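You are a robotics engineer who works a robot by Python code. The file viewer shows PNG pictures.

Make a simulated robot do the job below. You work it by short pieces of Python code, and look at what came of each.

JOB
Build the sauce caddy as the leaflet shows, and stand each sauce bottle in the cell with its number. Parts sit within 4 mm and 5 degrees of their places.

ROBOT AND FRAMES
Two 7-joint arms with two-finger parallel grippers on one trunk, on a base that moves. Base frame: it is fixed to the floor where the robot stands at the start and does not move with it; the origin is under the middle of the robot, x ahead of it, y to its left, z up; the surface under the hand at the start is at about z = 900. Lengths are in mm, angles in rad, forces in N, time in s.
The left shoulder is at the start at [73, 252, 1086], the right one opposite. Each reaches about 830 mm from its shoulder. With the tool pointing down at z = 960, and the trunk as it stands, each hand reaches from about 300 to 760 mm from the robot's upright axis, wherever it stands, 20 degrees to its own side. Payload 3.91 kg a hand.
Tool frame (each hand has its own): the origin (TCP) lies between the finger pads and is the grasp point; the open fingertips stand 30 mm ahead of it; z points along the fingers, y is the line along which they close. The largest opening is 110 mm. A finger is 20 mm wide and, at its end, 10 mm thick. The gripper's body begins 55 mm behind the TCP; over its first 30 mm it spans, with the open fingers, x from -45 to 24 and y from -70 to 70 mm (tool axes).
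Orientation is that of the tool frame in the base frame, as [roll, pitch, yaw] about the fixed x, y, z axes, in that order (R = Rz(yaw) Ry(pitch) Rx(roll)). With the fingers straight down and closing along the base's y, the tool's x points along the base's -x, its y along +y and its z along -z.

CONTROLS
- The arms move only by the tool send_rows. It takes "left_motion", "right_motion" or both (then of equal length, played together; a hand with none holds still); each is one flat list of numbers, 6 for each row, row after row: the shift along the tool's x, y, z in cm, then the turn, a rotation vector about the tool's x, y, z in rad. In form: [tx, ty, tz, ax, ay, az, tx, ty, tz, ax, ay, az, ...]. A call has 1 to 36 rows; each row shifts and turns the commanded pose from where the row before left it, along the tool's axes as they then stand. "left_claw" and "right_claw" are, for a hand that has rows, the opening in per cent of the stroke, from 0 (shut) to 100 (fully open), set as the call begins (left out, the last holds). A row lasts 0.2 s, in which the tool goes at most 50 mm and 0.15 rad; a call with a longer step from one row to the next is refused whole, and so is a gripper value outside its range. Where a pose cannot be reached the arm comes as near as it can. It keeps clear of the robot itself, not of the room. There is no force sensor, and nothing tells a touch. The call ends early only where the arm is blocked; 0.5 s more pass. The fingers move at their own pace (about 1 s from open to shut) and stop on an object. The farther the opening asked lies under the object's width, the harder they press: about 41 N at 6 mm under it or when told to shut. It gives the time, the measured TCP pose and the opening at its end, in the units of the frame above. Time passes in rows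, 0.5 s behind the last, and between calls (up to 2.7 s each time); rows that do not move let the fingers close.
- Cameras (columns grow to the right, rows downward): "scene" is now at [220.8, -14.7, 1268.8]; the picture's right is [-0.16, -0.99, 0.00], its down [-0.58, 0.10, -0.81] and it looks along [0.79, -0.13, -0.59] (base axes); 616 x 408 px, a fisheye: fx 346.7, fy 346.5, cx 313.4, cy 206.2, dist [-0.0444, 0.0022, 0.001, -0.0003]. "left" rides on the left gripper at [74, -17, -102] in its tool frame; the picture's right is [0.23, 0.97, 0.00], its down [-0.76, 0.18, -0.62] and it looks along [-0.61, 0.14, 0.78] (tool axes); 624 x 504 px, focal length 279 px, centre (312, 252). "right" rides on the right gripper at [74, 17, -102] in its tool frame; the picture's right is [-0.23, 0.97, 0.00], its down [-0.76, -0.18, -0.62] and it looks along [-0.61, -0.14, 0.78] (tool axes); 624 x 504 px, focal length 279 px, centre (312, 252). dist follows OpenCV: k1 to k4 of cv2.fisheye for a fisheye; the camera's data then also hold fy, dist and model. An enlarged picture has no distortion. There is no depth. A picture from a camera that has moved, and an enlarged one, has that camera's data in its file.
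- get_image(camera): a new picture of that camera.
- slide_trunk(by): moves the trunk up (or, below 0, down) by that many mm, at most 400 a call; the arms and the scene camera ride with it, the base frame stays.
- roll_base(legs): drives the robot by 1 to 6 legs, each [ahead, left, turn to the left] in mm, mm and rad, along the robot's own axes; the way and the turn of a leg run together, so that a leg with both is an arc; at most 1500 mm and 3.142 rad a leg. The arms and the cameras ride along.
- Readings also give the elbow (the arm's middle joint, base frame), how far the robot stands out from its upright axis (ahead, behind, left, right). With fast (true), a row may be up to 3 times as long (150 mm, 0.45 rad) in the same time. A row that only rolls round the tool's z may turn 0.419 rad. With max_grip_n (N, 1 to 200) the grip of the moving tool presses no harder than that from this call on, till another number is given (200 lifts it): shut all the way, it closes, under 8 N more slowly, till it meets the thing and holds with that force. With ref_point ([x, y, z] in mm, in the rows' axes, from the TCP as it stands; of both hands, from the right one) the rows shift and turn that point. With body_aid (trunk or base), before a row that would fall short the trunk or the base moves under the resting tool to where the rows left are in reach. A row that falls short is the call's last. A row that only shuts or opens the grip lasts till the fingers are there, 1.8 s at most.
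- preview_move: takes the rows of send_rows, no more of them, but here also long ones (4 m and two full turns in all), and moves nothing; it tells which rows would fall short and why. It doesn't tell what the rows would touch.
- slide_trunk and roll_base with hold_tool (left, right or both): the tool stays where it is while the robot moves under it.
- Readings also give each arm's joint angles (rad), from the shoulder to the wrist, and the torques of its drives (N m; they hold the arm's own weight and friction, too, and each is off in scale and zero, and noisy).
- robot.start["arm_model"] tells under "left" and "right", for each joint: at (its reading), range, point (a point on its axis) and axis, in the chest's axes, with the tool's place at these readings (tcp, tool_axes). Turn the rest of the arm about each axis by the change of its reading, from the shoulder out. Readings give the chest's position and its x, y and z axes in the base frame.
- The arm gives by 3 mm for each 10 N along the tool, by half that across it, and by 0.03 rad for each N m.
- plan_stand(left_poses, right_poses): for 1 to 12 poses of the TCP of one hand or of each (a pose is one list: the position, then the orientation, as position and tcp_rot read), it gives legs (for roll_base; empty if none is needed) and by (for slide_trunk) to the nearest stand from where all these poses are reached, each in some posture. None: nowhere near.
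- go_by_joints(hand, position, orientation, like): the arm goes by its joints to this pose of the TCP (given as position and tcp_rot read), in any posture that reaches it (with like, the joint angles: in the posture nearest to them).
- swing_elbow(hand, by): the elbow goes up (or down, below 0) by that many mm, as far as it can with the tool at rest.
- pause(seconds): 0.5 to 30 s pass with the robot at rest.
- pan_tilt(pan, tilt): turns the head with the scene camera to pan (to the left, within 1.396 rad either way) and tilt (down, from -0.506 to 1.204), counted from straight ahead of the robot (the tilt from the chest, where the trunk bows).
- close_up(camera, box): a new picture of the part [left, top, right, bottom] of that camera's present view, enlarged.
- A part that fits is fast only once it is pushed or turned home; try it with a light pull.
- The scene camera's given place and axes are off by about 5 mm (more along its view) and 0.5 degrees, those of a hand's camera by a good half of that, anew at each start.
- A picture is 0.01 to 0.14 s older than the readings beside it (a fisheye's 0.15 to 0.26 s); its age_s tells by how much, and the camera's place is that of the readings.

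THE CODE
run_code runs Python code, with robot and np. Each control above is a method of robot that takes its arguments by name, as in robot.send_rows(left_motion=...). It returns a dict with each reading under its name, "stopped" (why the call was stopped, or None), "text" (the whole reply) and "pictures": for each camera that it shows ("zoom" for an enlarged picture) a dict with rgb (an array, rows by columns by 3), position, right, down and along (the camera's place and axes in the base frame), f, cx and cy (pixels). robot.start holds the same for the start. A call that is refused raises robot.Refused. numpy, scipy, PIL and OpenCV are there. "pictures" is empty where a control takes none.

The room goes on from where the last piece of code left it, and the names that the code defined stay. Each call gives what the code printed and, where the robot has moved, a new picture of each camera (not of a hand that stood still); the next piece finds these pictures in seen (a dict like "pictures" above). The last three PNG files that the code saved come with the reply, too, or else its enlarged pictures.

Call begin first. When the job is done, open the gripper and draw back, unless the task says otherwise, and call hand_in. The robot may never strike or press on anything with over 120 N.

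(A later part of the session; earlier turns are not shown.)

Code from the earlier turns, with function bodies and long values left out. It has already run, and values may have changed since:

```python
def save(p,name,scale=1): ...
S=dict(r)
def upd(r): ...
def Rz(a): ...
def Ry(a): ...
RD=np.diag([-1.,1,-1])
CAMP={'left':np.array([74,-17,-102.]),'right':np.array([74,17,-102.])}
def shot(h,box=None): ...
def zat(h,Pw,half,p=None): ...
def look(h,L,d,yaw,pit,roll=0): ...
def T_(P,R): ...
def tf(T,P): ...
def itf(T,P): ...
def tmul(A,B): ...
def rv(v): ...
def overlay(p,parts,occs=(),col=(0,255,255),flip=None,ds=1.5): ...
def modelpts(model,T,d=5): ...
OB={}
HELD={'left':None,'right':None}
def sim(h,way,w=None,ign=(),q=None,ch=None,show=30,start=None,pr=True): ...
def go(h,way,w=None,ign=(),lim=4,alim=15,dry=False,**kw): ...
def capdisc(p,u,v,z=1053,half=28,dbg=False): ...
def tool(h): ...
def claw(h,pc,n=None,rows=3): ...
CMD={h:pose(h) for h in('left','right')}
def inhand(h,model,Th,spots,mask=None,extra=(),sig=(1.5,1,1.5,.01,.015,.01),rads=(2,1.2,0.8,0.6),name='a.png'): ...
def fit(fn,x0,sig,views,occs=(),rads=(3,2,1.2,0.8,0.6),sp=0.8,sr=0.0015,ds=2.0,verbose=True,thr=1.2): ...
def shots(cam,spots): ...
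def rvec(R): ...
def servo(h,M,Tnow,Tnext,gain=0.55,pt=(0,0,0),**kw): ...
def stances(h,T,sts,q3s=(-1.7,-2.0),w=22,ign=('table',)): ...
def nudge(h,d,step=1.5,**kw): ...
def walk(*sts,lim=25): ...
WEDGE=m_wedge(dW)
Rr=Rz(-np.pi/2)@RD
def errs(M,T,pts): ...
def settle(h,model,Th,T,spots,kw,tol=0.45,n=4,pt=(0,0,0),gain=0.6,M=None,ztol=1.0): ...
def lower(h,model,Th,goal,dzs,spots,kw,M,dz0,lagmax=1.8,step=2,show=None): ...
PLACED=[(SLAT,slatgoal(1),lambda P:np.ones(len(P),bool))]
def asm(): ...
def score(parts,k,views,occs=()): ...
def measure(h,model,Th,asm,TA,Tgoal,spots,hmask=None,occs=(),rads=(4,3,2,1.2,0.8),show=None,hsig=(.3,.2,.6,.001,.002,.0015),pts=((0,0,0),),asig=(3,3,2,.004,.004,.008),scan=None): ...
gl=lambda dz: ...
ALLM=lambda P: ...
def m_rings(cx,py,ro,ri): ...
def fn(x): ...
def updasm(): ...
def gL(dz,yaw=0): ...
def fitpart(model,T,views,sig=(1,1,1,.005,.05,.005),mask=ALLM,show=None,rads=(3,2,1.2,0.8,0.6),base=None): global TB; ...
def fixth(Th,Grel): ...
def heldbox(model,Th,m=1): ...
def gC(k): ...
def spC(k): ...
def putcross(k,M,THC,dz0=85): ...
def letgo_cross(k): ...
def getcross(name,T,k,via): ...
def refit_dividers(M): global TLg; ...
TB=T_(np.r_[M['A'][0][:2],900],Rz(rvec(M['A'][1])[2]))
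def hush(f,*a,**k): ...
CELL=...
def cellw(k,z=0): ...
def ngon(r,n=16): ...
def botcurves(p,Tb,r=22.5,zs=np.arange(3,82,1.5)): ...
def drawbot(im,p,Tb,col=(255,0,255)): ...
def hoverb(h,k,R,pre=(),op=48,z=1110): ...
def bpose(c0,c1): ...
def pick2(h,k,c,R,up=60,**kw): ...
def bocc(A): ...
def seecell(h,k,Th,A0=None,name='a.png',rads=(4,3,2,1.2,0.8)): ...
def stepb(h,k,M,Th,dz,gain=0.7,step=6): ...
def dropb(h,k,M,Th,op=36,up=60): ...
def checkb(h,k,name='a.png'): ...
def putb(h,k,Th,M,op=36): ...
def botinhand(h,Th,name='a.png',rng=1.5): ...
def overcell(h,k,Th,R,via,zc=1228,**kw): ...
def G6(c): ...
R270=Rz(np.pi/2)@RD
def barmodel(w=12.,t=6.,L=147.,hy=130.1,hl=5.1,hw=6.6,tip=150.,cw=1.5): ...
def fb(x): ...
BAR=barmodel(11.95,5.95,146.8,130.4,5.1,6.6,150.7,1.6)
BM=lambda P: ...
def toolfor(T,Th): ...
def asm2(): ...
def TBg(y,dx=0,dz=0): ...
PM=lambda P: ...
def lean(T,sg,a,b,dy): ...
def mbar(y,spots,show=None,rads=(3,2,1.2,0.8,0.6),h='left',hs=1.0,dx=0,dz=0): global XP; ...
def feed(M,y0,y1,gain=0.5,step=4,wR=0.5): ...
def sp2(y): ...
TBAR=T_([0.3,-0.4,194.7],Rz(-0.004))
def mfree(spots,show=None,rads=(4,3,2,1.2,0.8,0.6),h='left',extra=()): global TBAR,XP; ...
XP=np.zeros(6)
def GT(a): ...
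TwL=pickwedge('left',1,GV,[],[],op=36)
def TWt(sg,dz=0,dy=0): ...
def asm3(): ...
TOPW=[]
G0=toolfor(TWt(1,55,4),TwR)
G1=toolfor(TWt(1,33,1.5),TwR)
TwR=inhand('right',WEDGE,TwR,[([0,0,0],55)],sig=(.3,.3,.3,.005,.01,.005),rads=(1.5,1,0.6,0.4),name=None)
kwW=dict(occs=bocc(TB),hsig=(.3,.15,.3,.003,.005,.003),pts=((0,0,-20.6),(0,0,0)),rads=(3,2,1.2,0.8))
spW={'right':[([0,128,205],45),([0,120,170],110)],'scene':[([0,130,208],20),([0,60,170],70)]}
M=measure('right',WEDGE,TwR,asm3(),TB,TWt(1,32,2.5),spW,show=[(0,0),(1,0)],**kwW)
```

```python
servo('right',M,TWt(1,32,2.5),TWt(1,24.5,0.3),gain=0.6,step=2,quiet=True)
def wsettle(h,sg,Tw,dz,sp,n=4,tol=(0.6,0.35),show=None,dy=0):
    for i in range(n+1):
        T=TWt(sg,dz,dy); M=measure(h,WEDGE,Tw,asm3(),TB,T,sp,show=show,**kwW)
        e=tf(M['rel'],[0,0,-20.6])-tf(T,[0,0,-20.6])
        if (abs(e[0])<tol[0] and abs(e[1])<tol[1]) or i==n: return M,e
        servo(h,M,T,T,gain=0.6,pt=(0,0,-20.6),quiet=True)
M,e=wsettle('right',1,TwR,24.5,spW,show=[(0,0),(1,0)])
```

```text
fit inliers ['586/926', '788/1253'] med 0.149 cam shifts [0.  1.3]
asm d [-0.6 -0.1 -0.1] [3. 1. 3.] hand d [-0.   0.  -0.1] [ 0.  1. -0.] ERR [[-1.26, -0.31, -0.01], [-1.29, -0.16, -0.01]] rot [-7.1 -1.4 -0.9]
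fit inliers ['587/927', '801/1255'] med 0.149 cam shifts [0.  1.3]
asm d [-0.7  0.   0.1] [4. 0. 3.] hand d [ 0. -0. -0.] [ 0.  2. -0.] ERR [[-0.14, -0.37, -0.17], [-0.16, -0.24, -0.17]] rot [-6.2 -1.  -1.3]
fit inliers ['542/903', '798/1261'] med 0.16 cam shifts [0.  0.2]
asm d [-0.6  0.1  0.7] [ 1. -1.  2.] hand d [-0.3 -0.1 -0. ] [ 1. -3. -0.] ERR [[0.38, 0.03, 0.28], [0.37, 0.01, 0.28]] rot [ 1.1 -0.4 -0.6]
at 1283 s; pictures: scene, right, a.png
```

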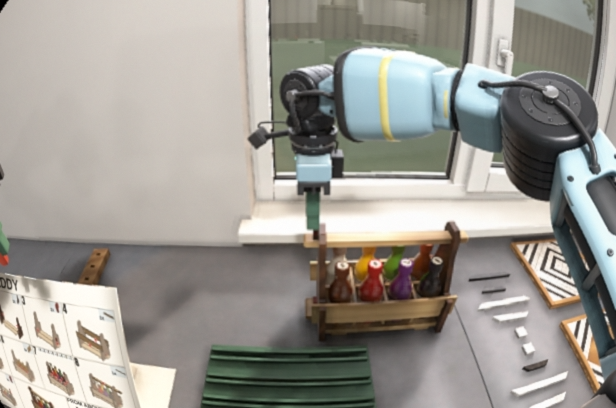

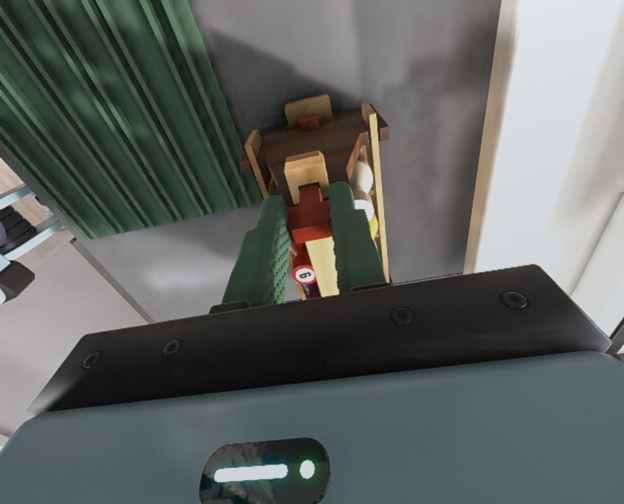

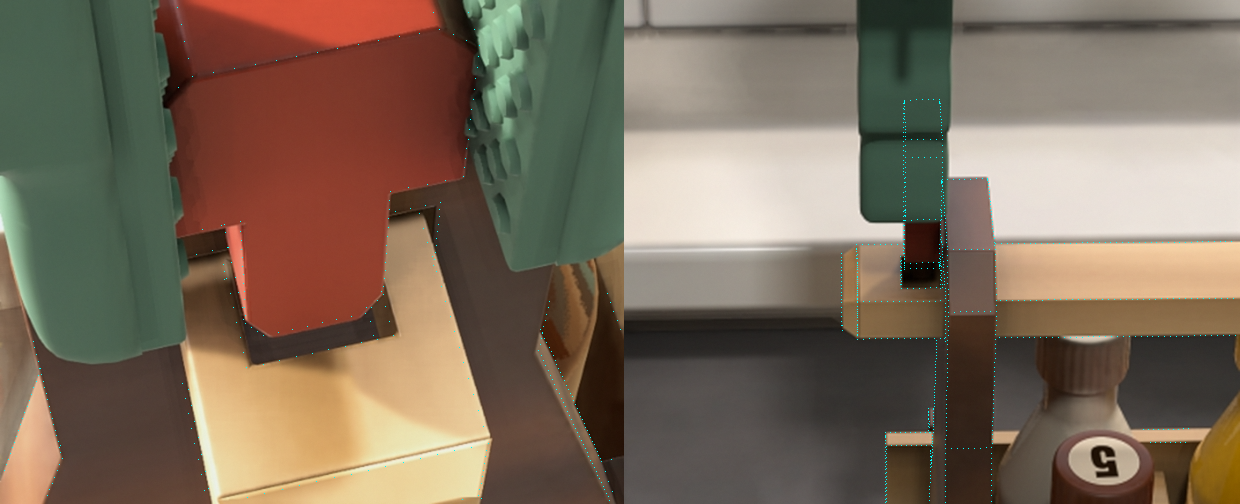

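```python
def wlower(h,sg,Tw,sp,dzs,M,show=None,lag=1.6):
    for dz in dzs:
        cur=tf(M['rel'],[0,0,0])[2]-TWt(sg)[0][2]
        nudge(h,[0,0,dz-cur],step=1.2 if dz>12 else 2,quiet=True)
        T=TWt(sg,dz); M=measure(h,WEDGE,Tw,asm3(),TB,T,sp,show=show,**kwW)
        e=M['rel'][0]-T[0]
        if e[2]>lag: print('LAG'); break
    return M
M=wlower('right',1,TwR,spW,[19,15.5],M,show=[(0,0),(1,0)]); print(tool('right')[0]-CMD['right'][0])
```

```text
fit inliers ['531/858', '776/1240'] med 0.16 cam shifts [0.  0.8]
asm d [-0.2  0.9  0.1] [ 3. -4.  1.] hand d [ 0.3 -0.   0. ] [0. 4. 0.] ERR [[0.69, 0.45, -0.41], [0.73, 0.32, -0.41]] rot [ 6.5  1.8 -0.2]
fit inliers ['560/843', '751/1202'] med 0.154 cam shifts [0.  1.2]
asm d [0.7 1.2 0.1] [ 4. -3.  3.] hand d [ 0.1 -0.  -0. ] [ 1.  2. -0.] ERR [[0.43, 0.28, 0.02], [0.44, 0.2, 0.02]] rot [ 3.8  0.4 -0.5]
[ 0.81  0.35 -0.75]
at 1286 s; pictures: scene, right, a.png
```

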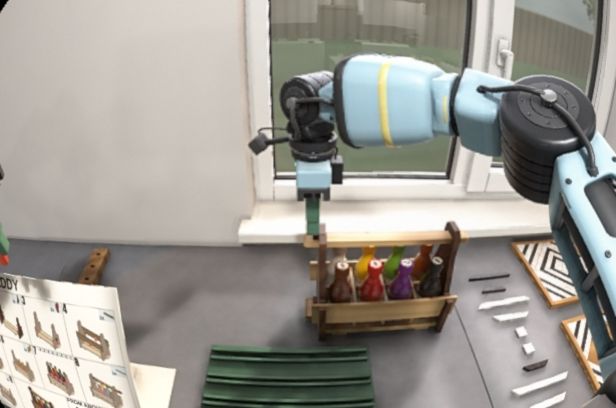

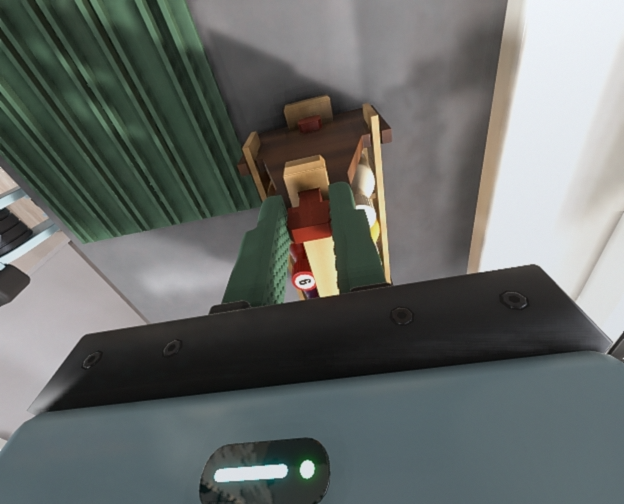

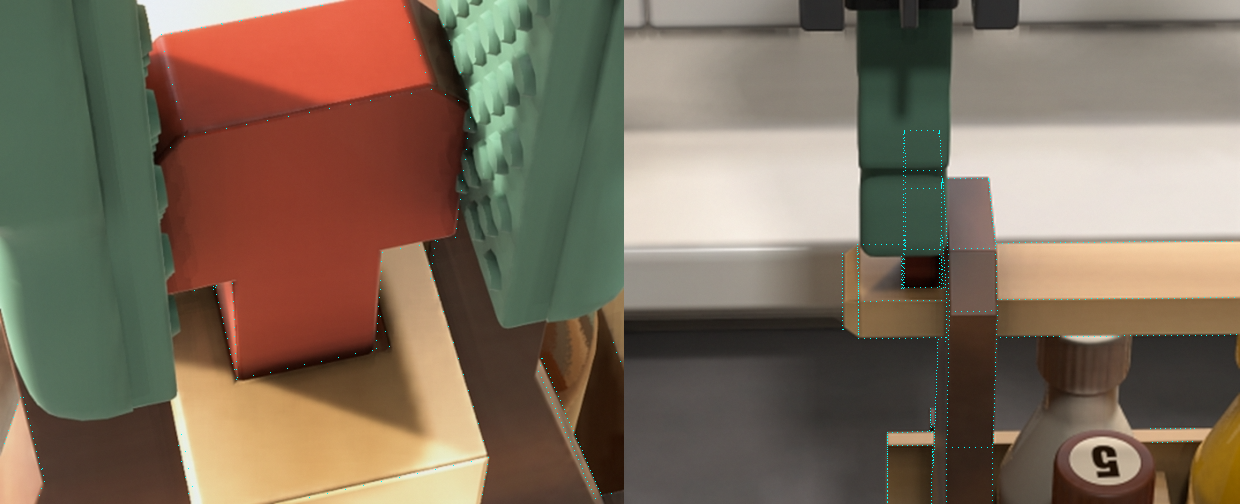

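```python
M=wlower('right',1,TwR,spW,[11,5,-0.3],M,show=[(0,0),(1,0)]); print(tool('right')[0]-CMD['right'][0])
```

```text
fit inliers ['509/789', '717/1160'] med 0.148 cam shifts [0.  1.5]
asm d [-0.3  1.6  0.8] [ 4. -3.  2.] hand d [ 0.1 -0.  -0.1] [0. 2. 0.] ERR [[0.43, 0.26, -0.01], [0.43, 0.19, -0.01]] rot [ 3.  -0.1 -1.1]
fit inliers ['481/725', '719/1107'] med 0.149 cam shifts [0.  0.8]
asm d [0.1 0.7 0.9] [ 4. -3.  1.] hand d [-0. -0. -0.] [ 0.  1. -0.] ERR [[0.34, 0.05, 0.09], [0.34, 0.01, 0.09]] rot [ 1.7  0.2 -1. ]
fit inliers ['467/670', '718/1118'] med 0.148 cam shifts [0.  0.8]
asm d [0.1 0.6 1.5] [ 3. -5.  2.] hand d [-0.   0.1 -0.1] [-1.  0. -0.] ERR [[0.65, 0.24, -0.24], [0.66, 0.19, -0.24]] rot [ 2.3  0.5 -0.3]
[0.08 0.16 0.38]
at 1289 s; pictures: scene, right, a.png
```

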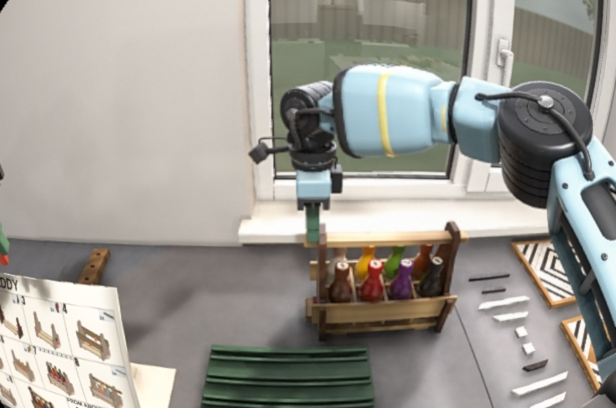

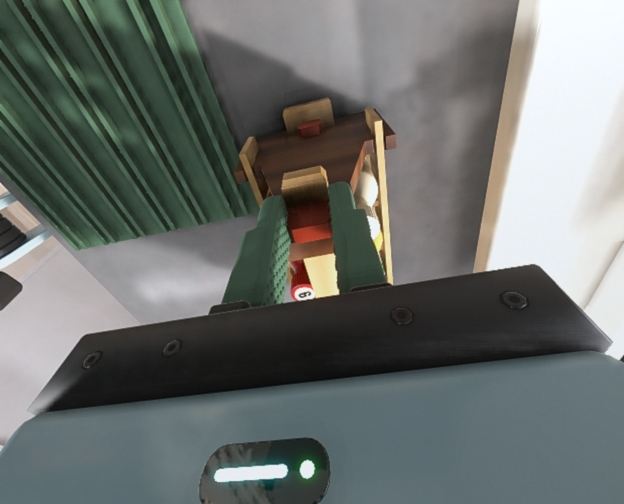

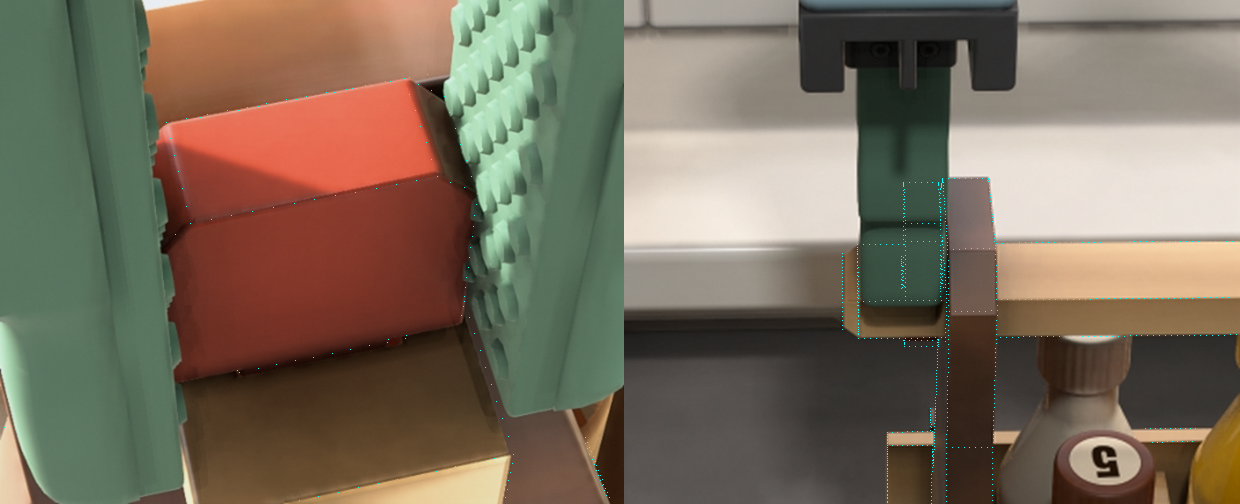

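```python
nudge('right',[0,0,-0.8],step=0.8,quiet=True)
claw('right',31,rows=4); HELD['right']=None
nudge('right',[0,6,1],step=2,quiet=True); nudge('right',[0,14,40],step=8,quiet=True)
TOPW=[(WEDGE,TWt(1),BM)]
sp7={'right':[([0,130,205],45),([0,120,150],120)],'scene':[([0,130,205],20),([0,-125,195],25),([0,0,100],110)]}
M=mfree(sp7,h='right',extra=TOPW,show=[(0,0),(1,0)])
```

```text
right width 33.6
fit inliers ['653/1031', '1285/2229'] med 0.168 cam shifts [0.  1.3]
asm d [-1.1 -0.9  1.3] [-2.  1. -2.] bar [  0.73  -0.41 194.32] [ 0.  3. -6.]
  panel L foot y 119.1 slot [  1.1 119.1 195.5]
  panel R foot y -119.6 slot [  -0.4 -119.5  195.4]
at 1295 s; pictures: scene, right, a.png
```

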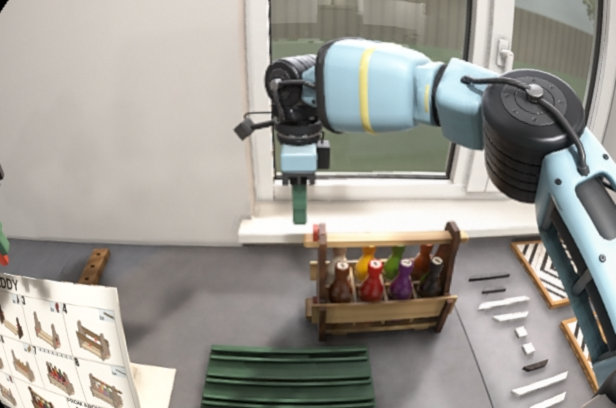

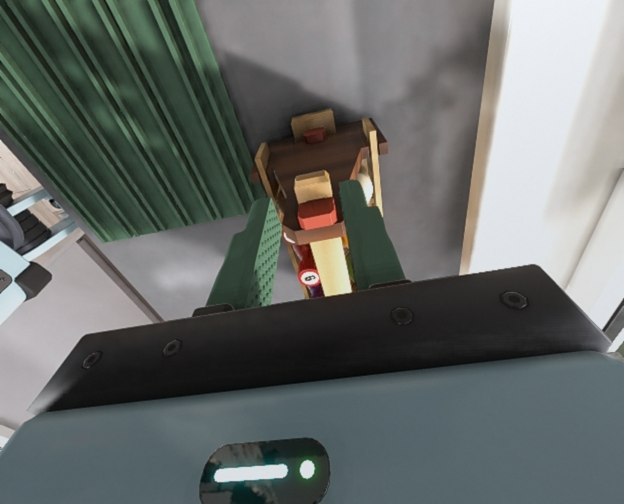

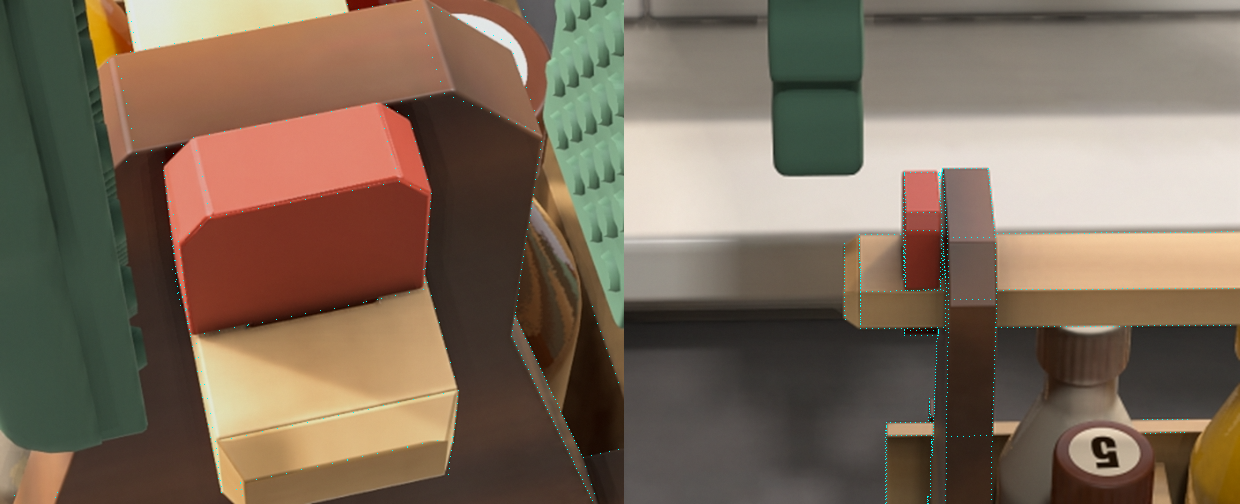

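```python
OB['wTL']=modelpts(WEDGE,tmul(TB,TWt(1)))
go('right',[([780,140,1230],Rr),([640,-50,1280],Rz(-0.7)@RD@Ry(-0.2))],quiet=True,claw=100)
walk((226,74,0.16),(226,72,-0.56)); upd(robot.pan_tilt(pan=0.2,tilt=0.55)); print(tool('right')[0],tool('left')[0],np.round(S['left_joint angles'],2))
G0=toolfor(TWt(-1,55,4),TwL)
way=[([720,20,1240],Rz(0.3)@RD),([770,-130,1225],Rz(1.2)@RD),(G0[0]+[0,-5,20],G0[1]),G0]
sim('left',way+[toolfor(TWt(-1),TwL)],ign=('bar','panelR'))
Po=look('right',tf(TB,[0,-132,205]),250,0.0,0.45); print(Po[0])
```

```text
stance [228.43  67.97  -0.56]
[ 417.36 -346.61 1279.06] [ 708.6   146.94 1290.32] [ 2.62  1.05 -1.98  1.97  1.98 -1.73  1.21]
sim left err 0.0 q [2.04, 0.08, -2.2, 0.78, 2.24, -1.43, 2.67] el [ 639.  110. 1350.] {}
[ 723.16 -163.86 1212.25]
at 1304 s; pictures: scene, right, left
```

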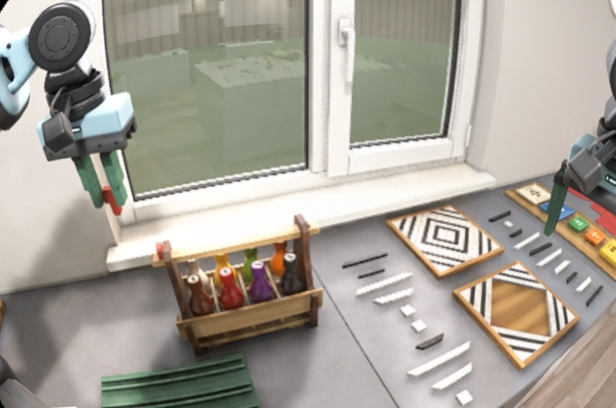

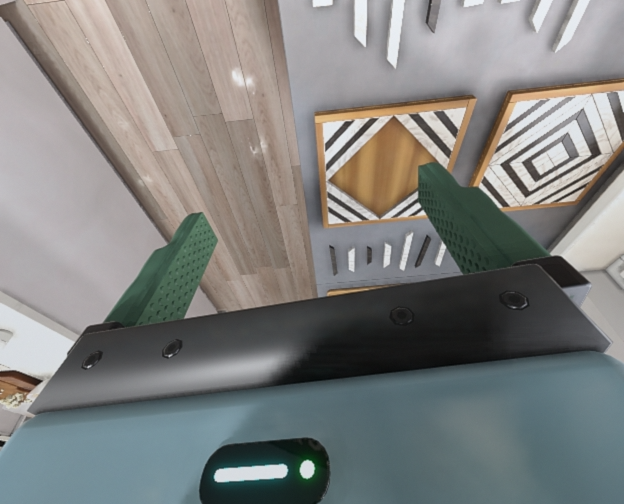

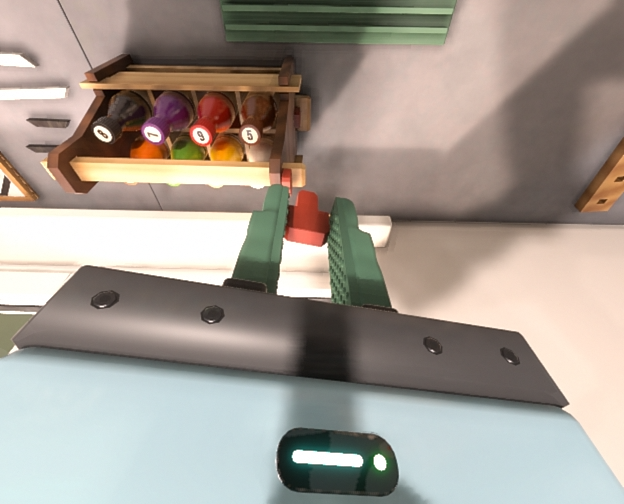

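```python
go('left',way,quiet=True)
Ro=RD@Ry(-0.5); cam=np.array([540,-152,1215.]); Po=(cam-Ro@CAMP['right'],Ro); print(Po[0])
go('right',[([560,-260,1230],Rz(-0.4)@RD@Ry(-0.4)),Po],quiet=True)
TwL=inhand('left',WEDGE,TwL,[([0,0,0],55)],sig=(.3,.3,.3,.005,.01,.005),rads=(1.5,1,0.6,0.4),name=None)
spX={'left':[([0,-128,212],45),([0,-120,170],110)],'right':[([0,-130,218],45),([0,-70,170],130)]}
M=measure('left',WEDGE,TwL,asm3(),TB,TWt(-1,55,4),spX,show=[(0,0),(1,0)],**kwW)
```

```text
near {'panelR/held': 14}
[ 653.84 -169.   1160.96]
fit inliers ['52/54'] med 0.072 cam shifts [0.]
inhand d [-0.06 -0.02 -0.01] [-0.1  1.   0.1] sd [0.18 0.1  0.26] [4.1 6.3 4.9]
fit inliers ['546/1034', '433/799'] med 0.145 cam shifts [0.  0.1]
asm d [-0.6 -1.1  1. ] [-2. -1. -2.] hand d [ 0. -0.  0.] [0. 1. 0.] ERR [[0.69, 0.78, -0.44], [0.62, 0.8, -0.44]] rot [-1.2 -3.4  3.3]
at 1312 s; pictures: scene, right, left, a.png
```

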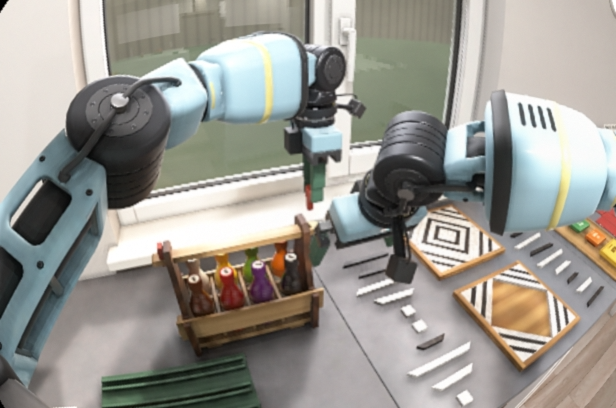

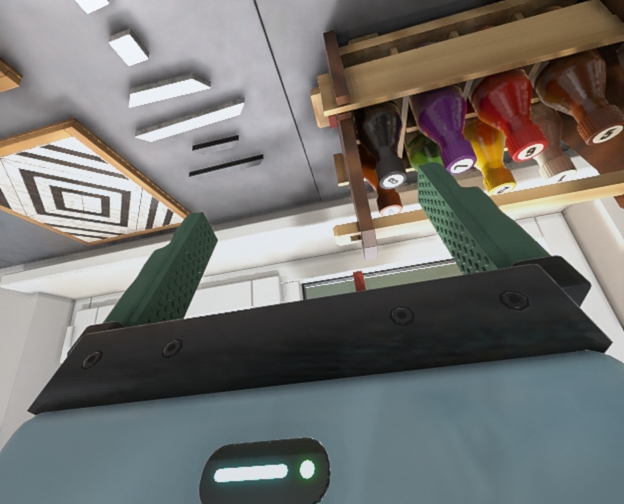

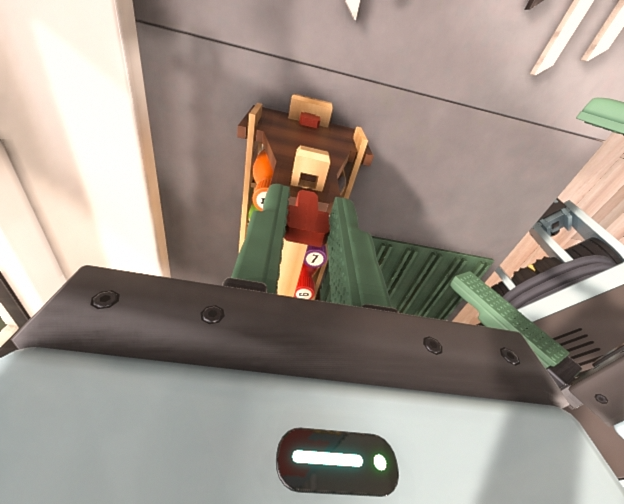

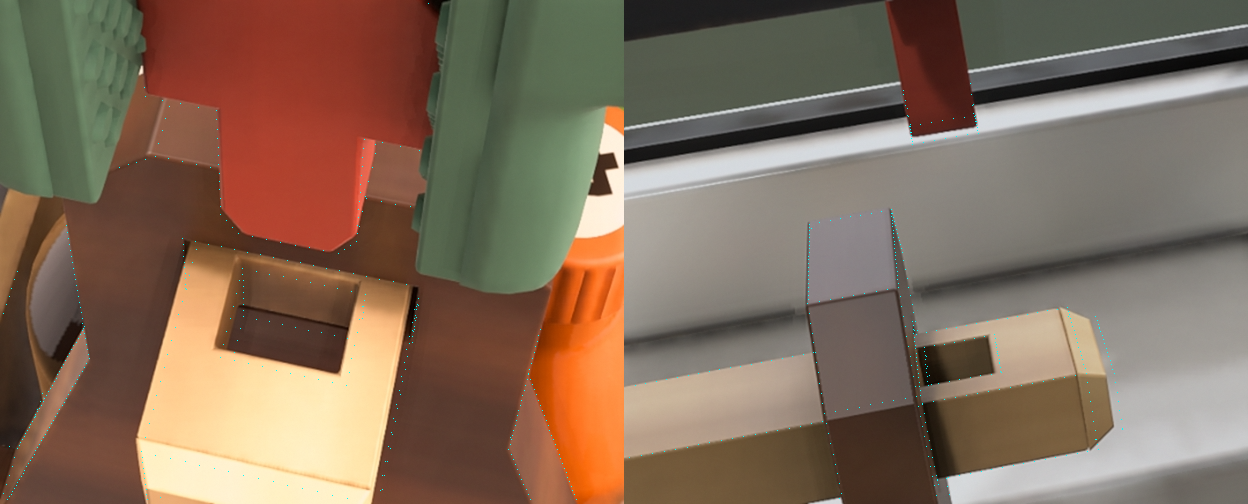

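```python
Mf=mfree({'left':[([0,-130,205],45),([0,-120,170],110)],'right':[([0,-130,205],40),([0,-100,170],90)]},h='left',show=[(0,0),(1,0)],rads=(2,1.5,1.0,0.7,0.5))
TPR=Mf['R']; XP[3:]=0
print(TWt(-1)[0], 'panel face',tf(TPR,[0,0,205])[1]-5.85)
M=measure('left',WEDGE,TwL,asm3(),TB,TWt(-1,55,4),spX,**kwW)
servo('left',M,TWt(-1,55,4),TWt(-1,32,2.5),gain=0.7,step=6,quiet=True)
spX={'left':[([0,-128,205],45),([0,-120,170],110)],'right':[([0,-130,205],35),([0,-100,170],90)]}
M=measure('left',WEDGE,TwL,asm3(),TB,TWt(-1,32,2.5),spX,show=[(0,0),(1,0)],**kwW)
```

```text
fit inliers ['701/1054', '517/612'] med 0.105 cam shifts [0.  2.2]
asm d [-0.6 -0.4  0.9] [-0. -0. -0.] bar [  0.03   0.27 194.62] [-0.  2. -8.]
  panel L foot y 119.1 slot [  1.1 119.1 195.5]
  panel R foot y -119.7 slot [  -0.9 -119.1  195.4]
[  -0.99 -130.12  200.57] panel face -124.88832241164575
fit inliers ['739/1042', '575/783'] med 0.122 cam shifts [0.  0.2]
asm d [-0.6 -0.5  0.9] [-1. -0. -0.] hand d [ 0. -0.  0.] [0. 1. 0.] ERR [[1.41, -0.26, -0.48], [1.34, -0.21, -0.48]] rot [-2.5 -3.6  3.8]
fit inliers ['644/899', '562/669'] med 0.1 cam shifts [0.  0.5]
asm d [ 0.3 -0.2  0.6] [ 1.  0. -0.] hand d [ 0.1 -0.1 -0.1] [1. 1. 0.] ERR [[0.96, -0.11, -0.51], [0.88, -0.05, -0.51]] rot [-3.  -3.6  3.9]
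at 1313 s; pictures: scene, left, m.png, a.png
```

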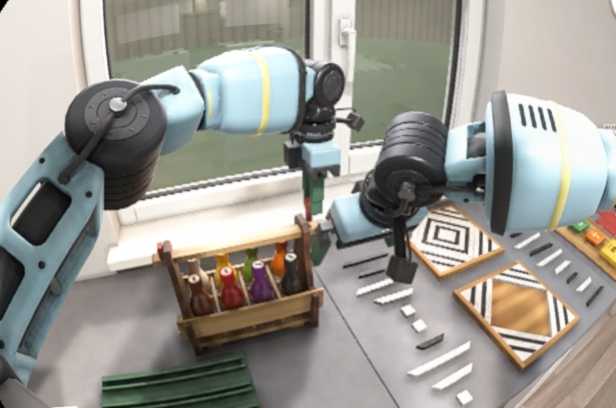

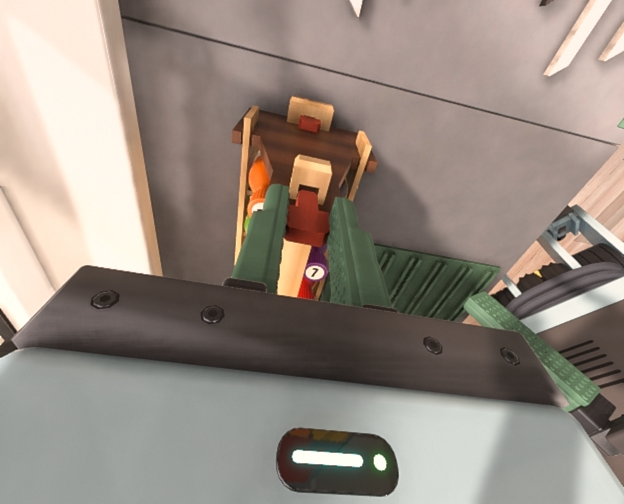

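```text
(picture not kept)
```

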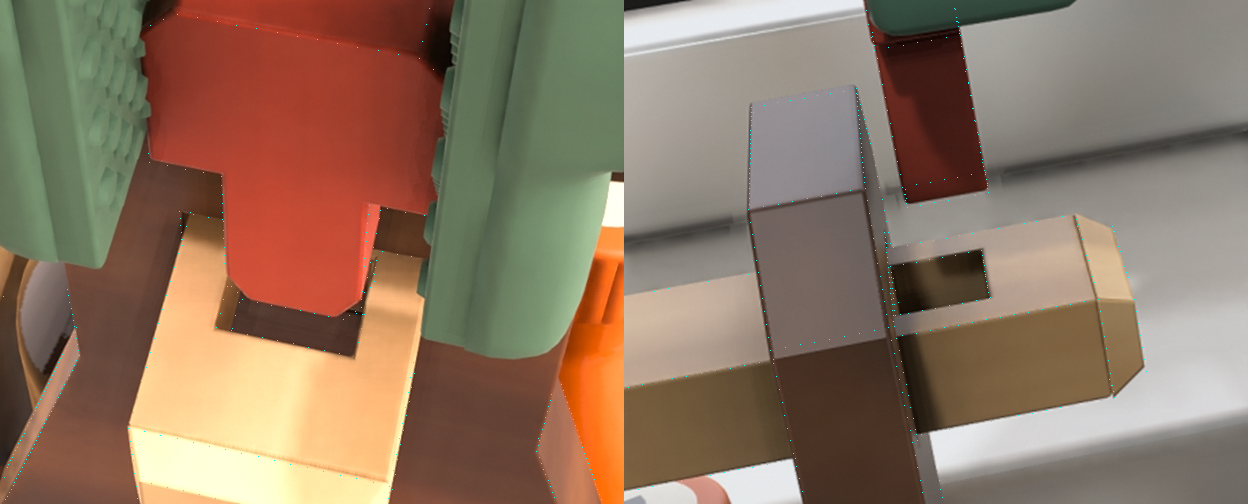

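```python
servo('left',M,TWt(-1,32,2.5),TWt(-1,24.5,0.3),gain=0.6,step=2,quiet=True)
M,e=wsettle('left',-1,TwL,24.5,spX,show=[(0,0),(1,0)],tol=(0.6,0.3),dy=0.1)
```

```text
fit inliers ['604/876', '528/639'] med 0.1 cam shifts [0.  0.6]
asm d [ 0.2 -0.6  0.1] [ 0.  0. -1.] hand d [ 0.1 -0.  -0.1] [0. 0. 0.] ERR [[0.7, -0.36, -0.12], [0.8, -0.38, -0.12]] rot [1.  4.9 3.4]
fit inliers ['637/905', '522/622'] med 0.103 cam shifts [0.  0.3]
asm d [-0.5 -0.1  0.4] [-0. -0.  0.] hand d [ 0.1 -0.1 -0.1] [ 1.  1. -0.] ERR [[-0.22, 0.06, -0.06], [-0.14, 0.04, -0.06]] rot [ 0.5  4.3 -5. ]
at 1315 s; pictures: scene, left, a.png
```

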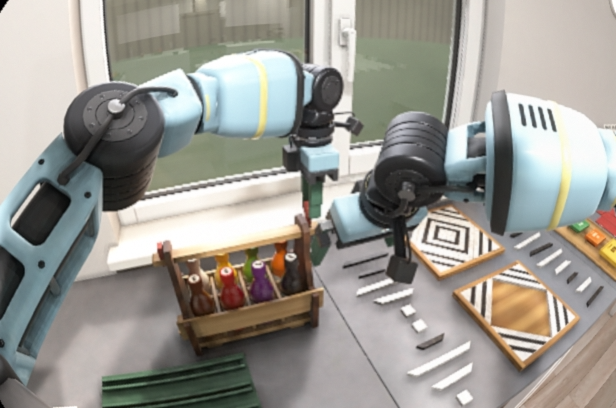

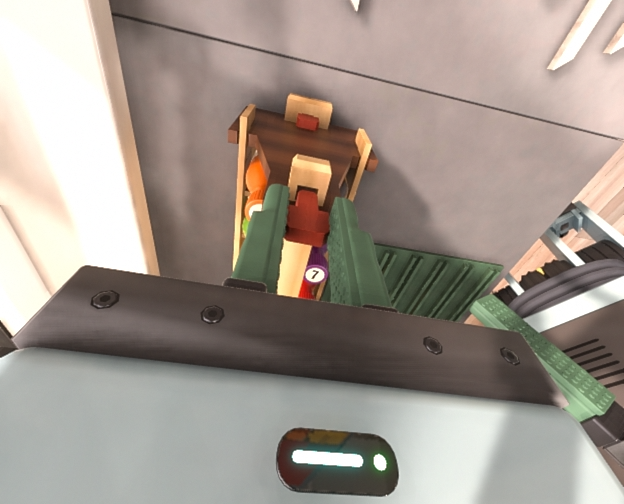

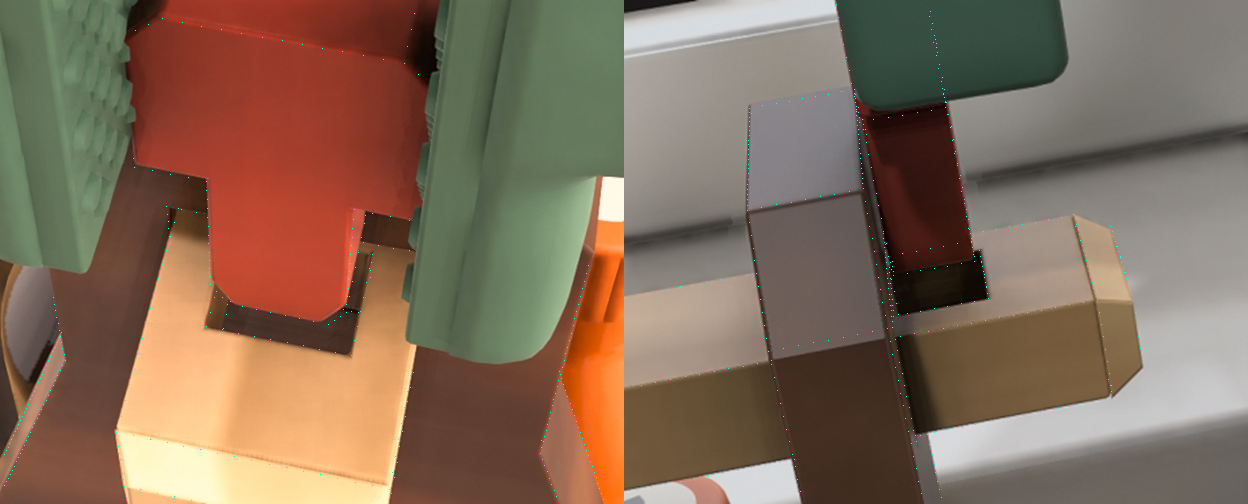

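```python
M=wlower('left',-1,TwL,spX,[19,15.5],M,show=[(0,0),(1,0)]); print(tool('left')[0]-CMD['left'][0])
```

```text
fit inliers ['609/874', '499/598'] med 0.109 cam shifts [0.  0.1]
asm d [-0.9  0.6  0.6] [1. 0. 2.] hand d [ 0.1 -0.1 -0.1] [ 1.  0. -0.] ERR [[-0.56, -0.06, -0.04], [-0.47, -0.09, -0.04]] rot [ 1.4  4.1 -5. ]
fit inliers ['593/823', '460/553'] med 0.103 cam shifts [0.  0.1]
asm d [-0.3 -0.6  0.4] [-0.  0.  1.] hand d [ 0.2 -0.1 -0.1] [ 1.  2. -0.] ERR [[-0.11, 0.5, -0.72], [-0.01, 0.51, -0.72]] rot [-0.4  4.5 -5. ]
[ 0.19  0.68 -0.8 ]
at 1318 s; pictures: scene, left, a.png
```

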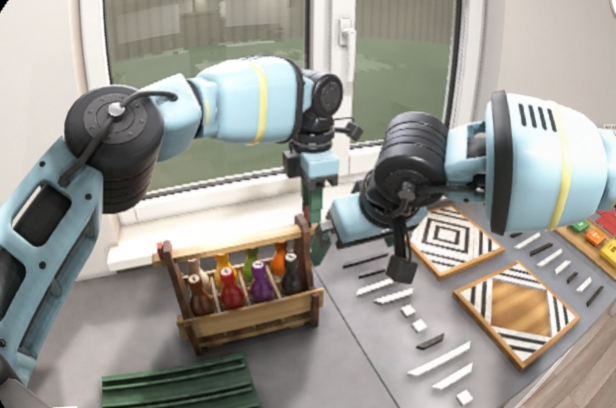

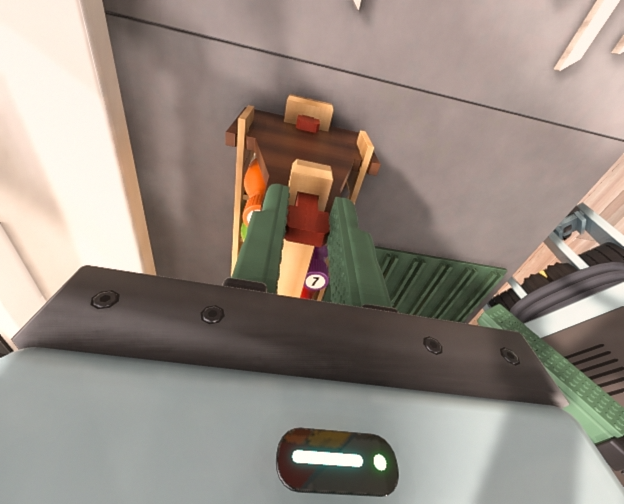

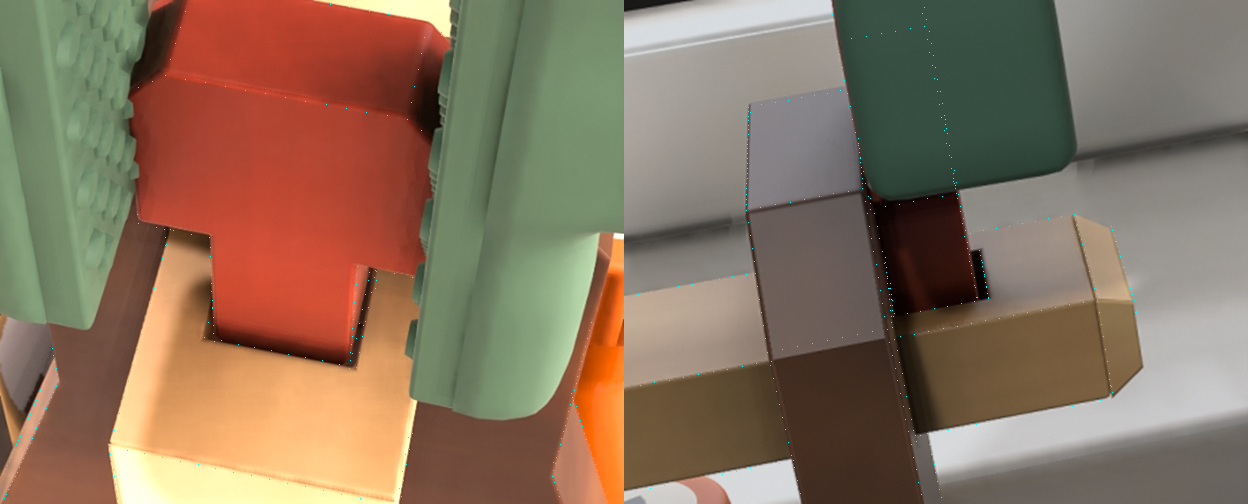

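```python
nudge('left',[0,-0.5,-1],step=1,quiet=True); M=measure('left',WEDGE,TwL,asm3(),TB,TWt(-1,14),spX,**kwW)
M=wlower('left',-1,TwL,spX,[10,5,-0.5],M,show=[(0,0),(1,0)]); print(tool('left')[0]-CMD['left'][0])
```

```text
fit inliers ['604/832', '473/567'] med 0.107 cam shifts [0.  0.2]
asm d [-0.8 -0.6  0.9] [-0.  0.  0.] hand d [ 0.1 -0.1 -0. ] [ 1.  1. -0.] ERR [[-0.53, 0.12, -0.37], [-0.44, 0.09, -0.37]] rot [ 1.4  4.5 -5.1]
fit inliers ['583/807', '454/563'] med 0.104 cam shifts [0.  0.2]
asm d [-0.4  0.7  1.2] [3. 0. 1.] hand d [ 0.1 -0.  -0. ] [0. 0. 0.] ERR [[-0.47, -0.38, 0.48], [-0.36, -0.34, 0.48]] rot [-1.7  5.3 -5.9]
fit inliers ['516/695', '397/481'] med 0.101 cam shifts [0.  0.1]
asm d [-0.1 -0.8  0.1] [4. 0. 1.] hand d [-0. -0. -0.] [ 0. -1.  0.] ERR [[-0.23, -0.02, -0.67], [-0.13, -0.01, -0.67]] rot [-0.9  4.7 -5.6]
fit inliers ['465/672', '380/464'] med 0.103 cam shifts [0.  0.1]
asm d [ 0.1 -0.4  1.1] [ 2. -1.  1.] hand d [ 0.1 -0.  -0.1] [ 0.  1. -0.] ERR [[-0.51, -0.01, 0.7], [-0.4, 0.0, 0.7]] rot [-0.8  5.4 -5.4]
[ 0.02  0.3  -0.06]
at 1322 s; pictures: scene, left, m.png, a.png
```

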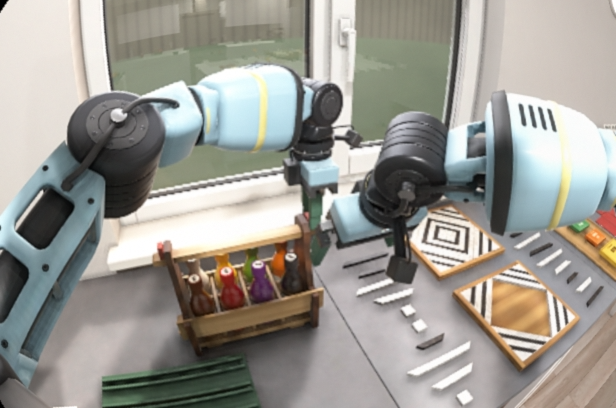

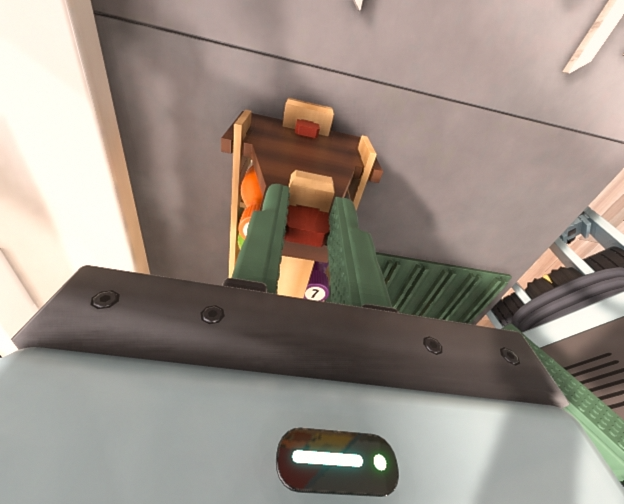

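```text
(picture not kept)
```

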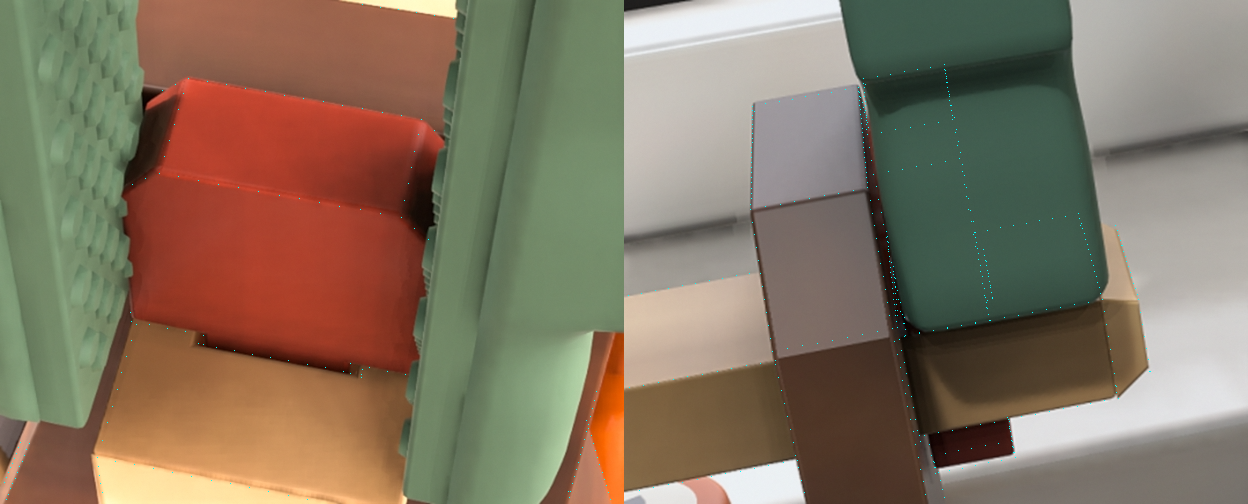

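```python
nudge('left',[0,0,-0.5],step=0.5,quiet=True)
claw('left',31,rows=4); HELD['left']=None
nudge('left',[0,-6,1],step=2,quiet=True); nudge('left',[0,-10,45],step=8,quiet=True)
TOPW=[(WEDGE,TWt(1),BM),(WEDGE,TWt(-1),BM)]; OB['wTR']=modelpts(WEDGE,tmul(TB,TWt(-1)))
Mf=mfree({'left':[([0,-130,205],45),([0,-120,150],120)],'right':[([0,-130,205],40),([0,-60,120],150)],'scene':[([0,125,200],25),([0,0,100],110)]},h='left',extra=TOPW,show=[(0,0),(1,0)],rads=(2,1.5,1.0,0.7,0.5))
```

```text
left width 33.8
fit inliers ['750/1119', '740/1085', '939/1549'] med 0.145 cam shifts [0.  1.5 3.4]
asm d [-1.9  0.1  1.2] [2. 1. 0.] bar [ -0.06  -0.06 194.39] [-1.  3. -8.]
  panel L foot y 119.3 slot [  0.6 119.  195.5]
  panel R foot y -119.6 slot [  -0.9 -119.3  195.4]
at 1326 s; pictures: scene, left, a.png
```

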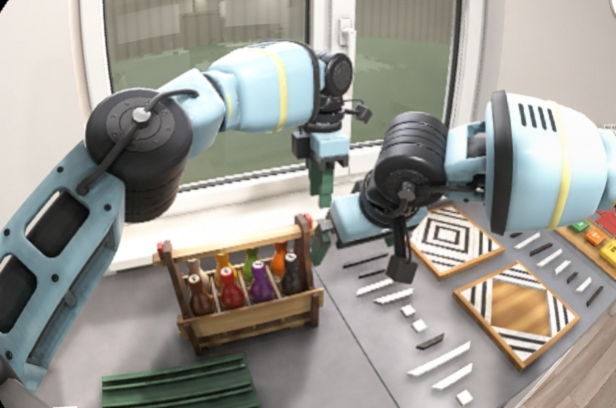

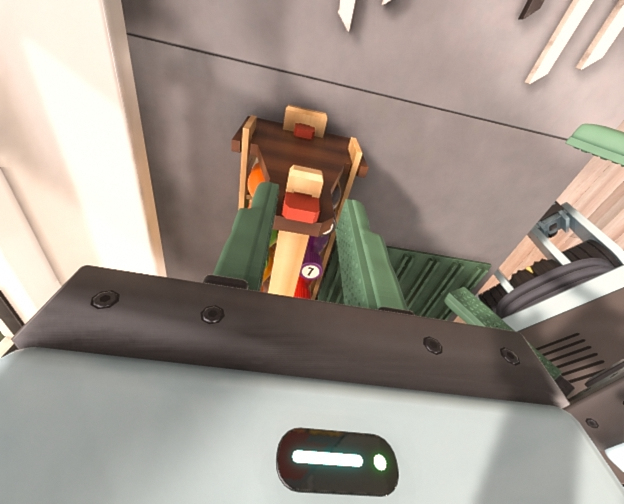

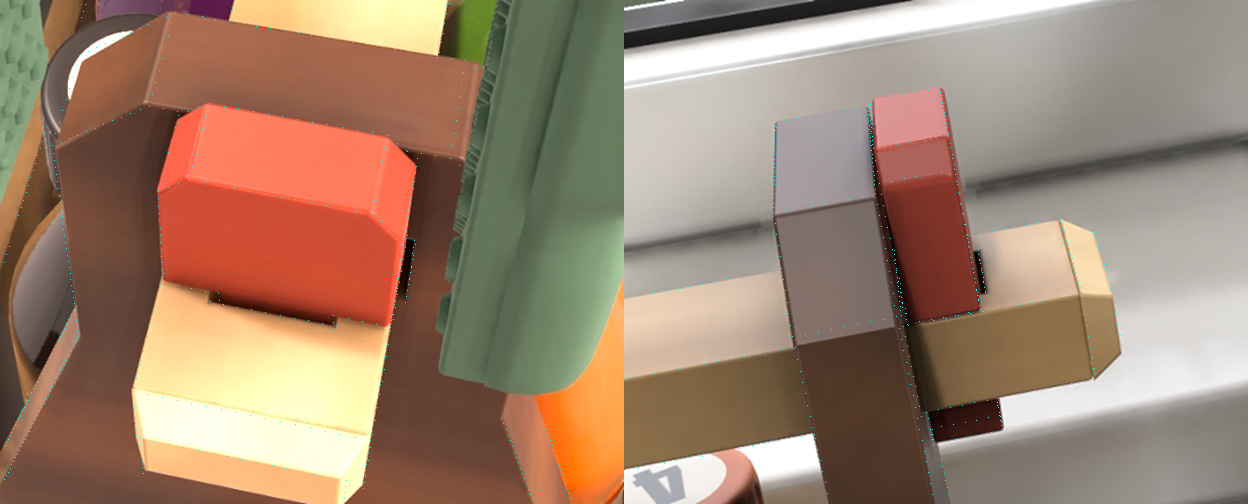

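```python
go('right',[([560,-230,1200],RD@Ry(-0.4)),([430,-330,1280],Rz(-0.6)@RD@Ry(-0.25))],quiet=True)
TPL,TPR=Mf['L'],Mf['R']; XP=np.zeros(6)
go('left',[([795,-165,1230],R270),([760,-40,1240],Rz(0.7)@RD),([800,-20,1230],RD@Ry(0.2))],claw=100,quiet=True)
def capsurvey(h):
    g=shots(h,[(tf(TB,[0,60,120]),110),(tf(TB,[0,-60,120]),110)])
    for p in g: p['sp']=(1e-3,1e-6)
    def f(x): A=(TB[0]+x[:3],rv(x[3:])@TB[1]); return [(m,tmul(A,T),mk) for m,T,mk in asm()+[(BAR,TBAR,BM)]+TOPW]
    x,sd,vw=fit(f,np.zeros(6),(3,3,2,.003,.003,.008),[g],occs=bocc(TB)); A=(TB[0]+x[:3],rv(x[3:])@TB[1]); print(x[:3],(x[3:]*1000).round(0))
    p0=shot(h); out={}
    for k in range(1,9):
        P=tf(A,[*CELL[k],164.2]); p=zat(h,P,35,p0); c,r_,sc=capdisc(p,P[0],P[1],z=P[2],half=18); out[k]=(itf(A,c)[:2]-CELL[k]).round(1); print(k,out[k],r_,round(sc,1))
    save(np.hstack([overlay(q,f(x),bocc(A)) for q in vw[0]]),'a.png'); return out
o1=capsurvey('left')
```

```text
fit inliers ['958/1914'] med 0.187 cam shifts [0.]
[-1.08 -0.41  0.62] [1. 4. 2.]
1 [1.8 0.8] 9.4 5.1
2 [ 1.2 -0. ] 9.0 12.0
3 [0.6 0.6] 9.0 11.8
4 [0.2 0.6] 9.0 11.9
5 [-0.8 -1.4] 9.0 12.2
6 [ 0.6 -0.6] 9.0 12.2
7 [-0.2  1. ] 9.0 12.2
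8 [ 0.4 -0.4] 9.0 12.2
at 1333 s; pictures: scene, right, left, a.png
```

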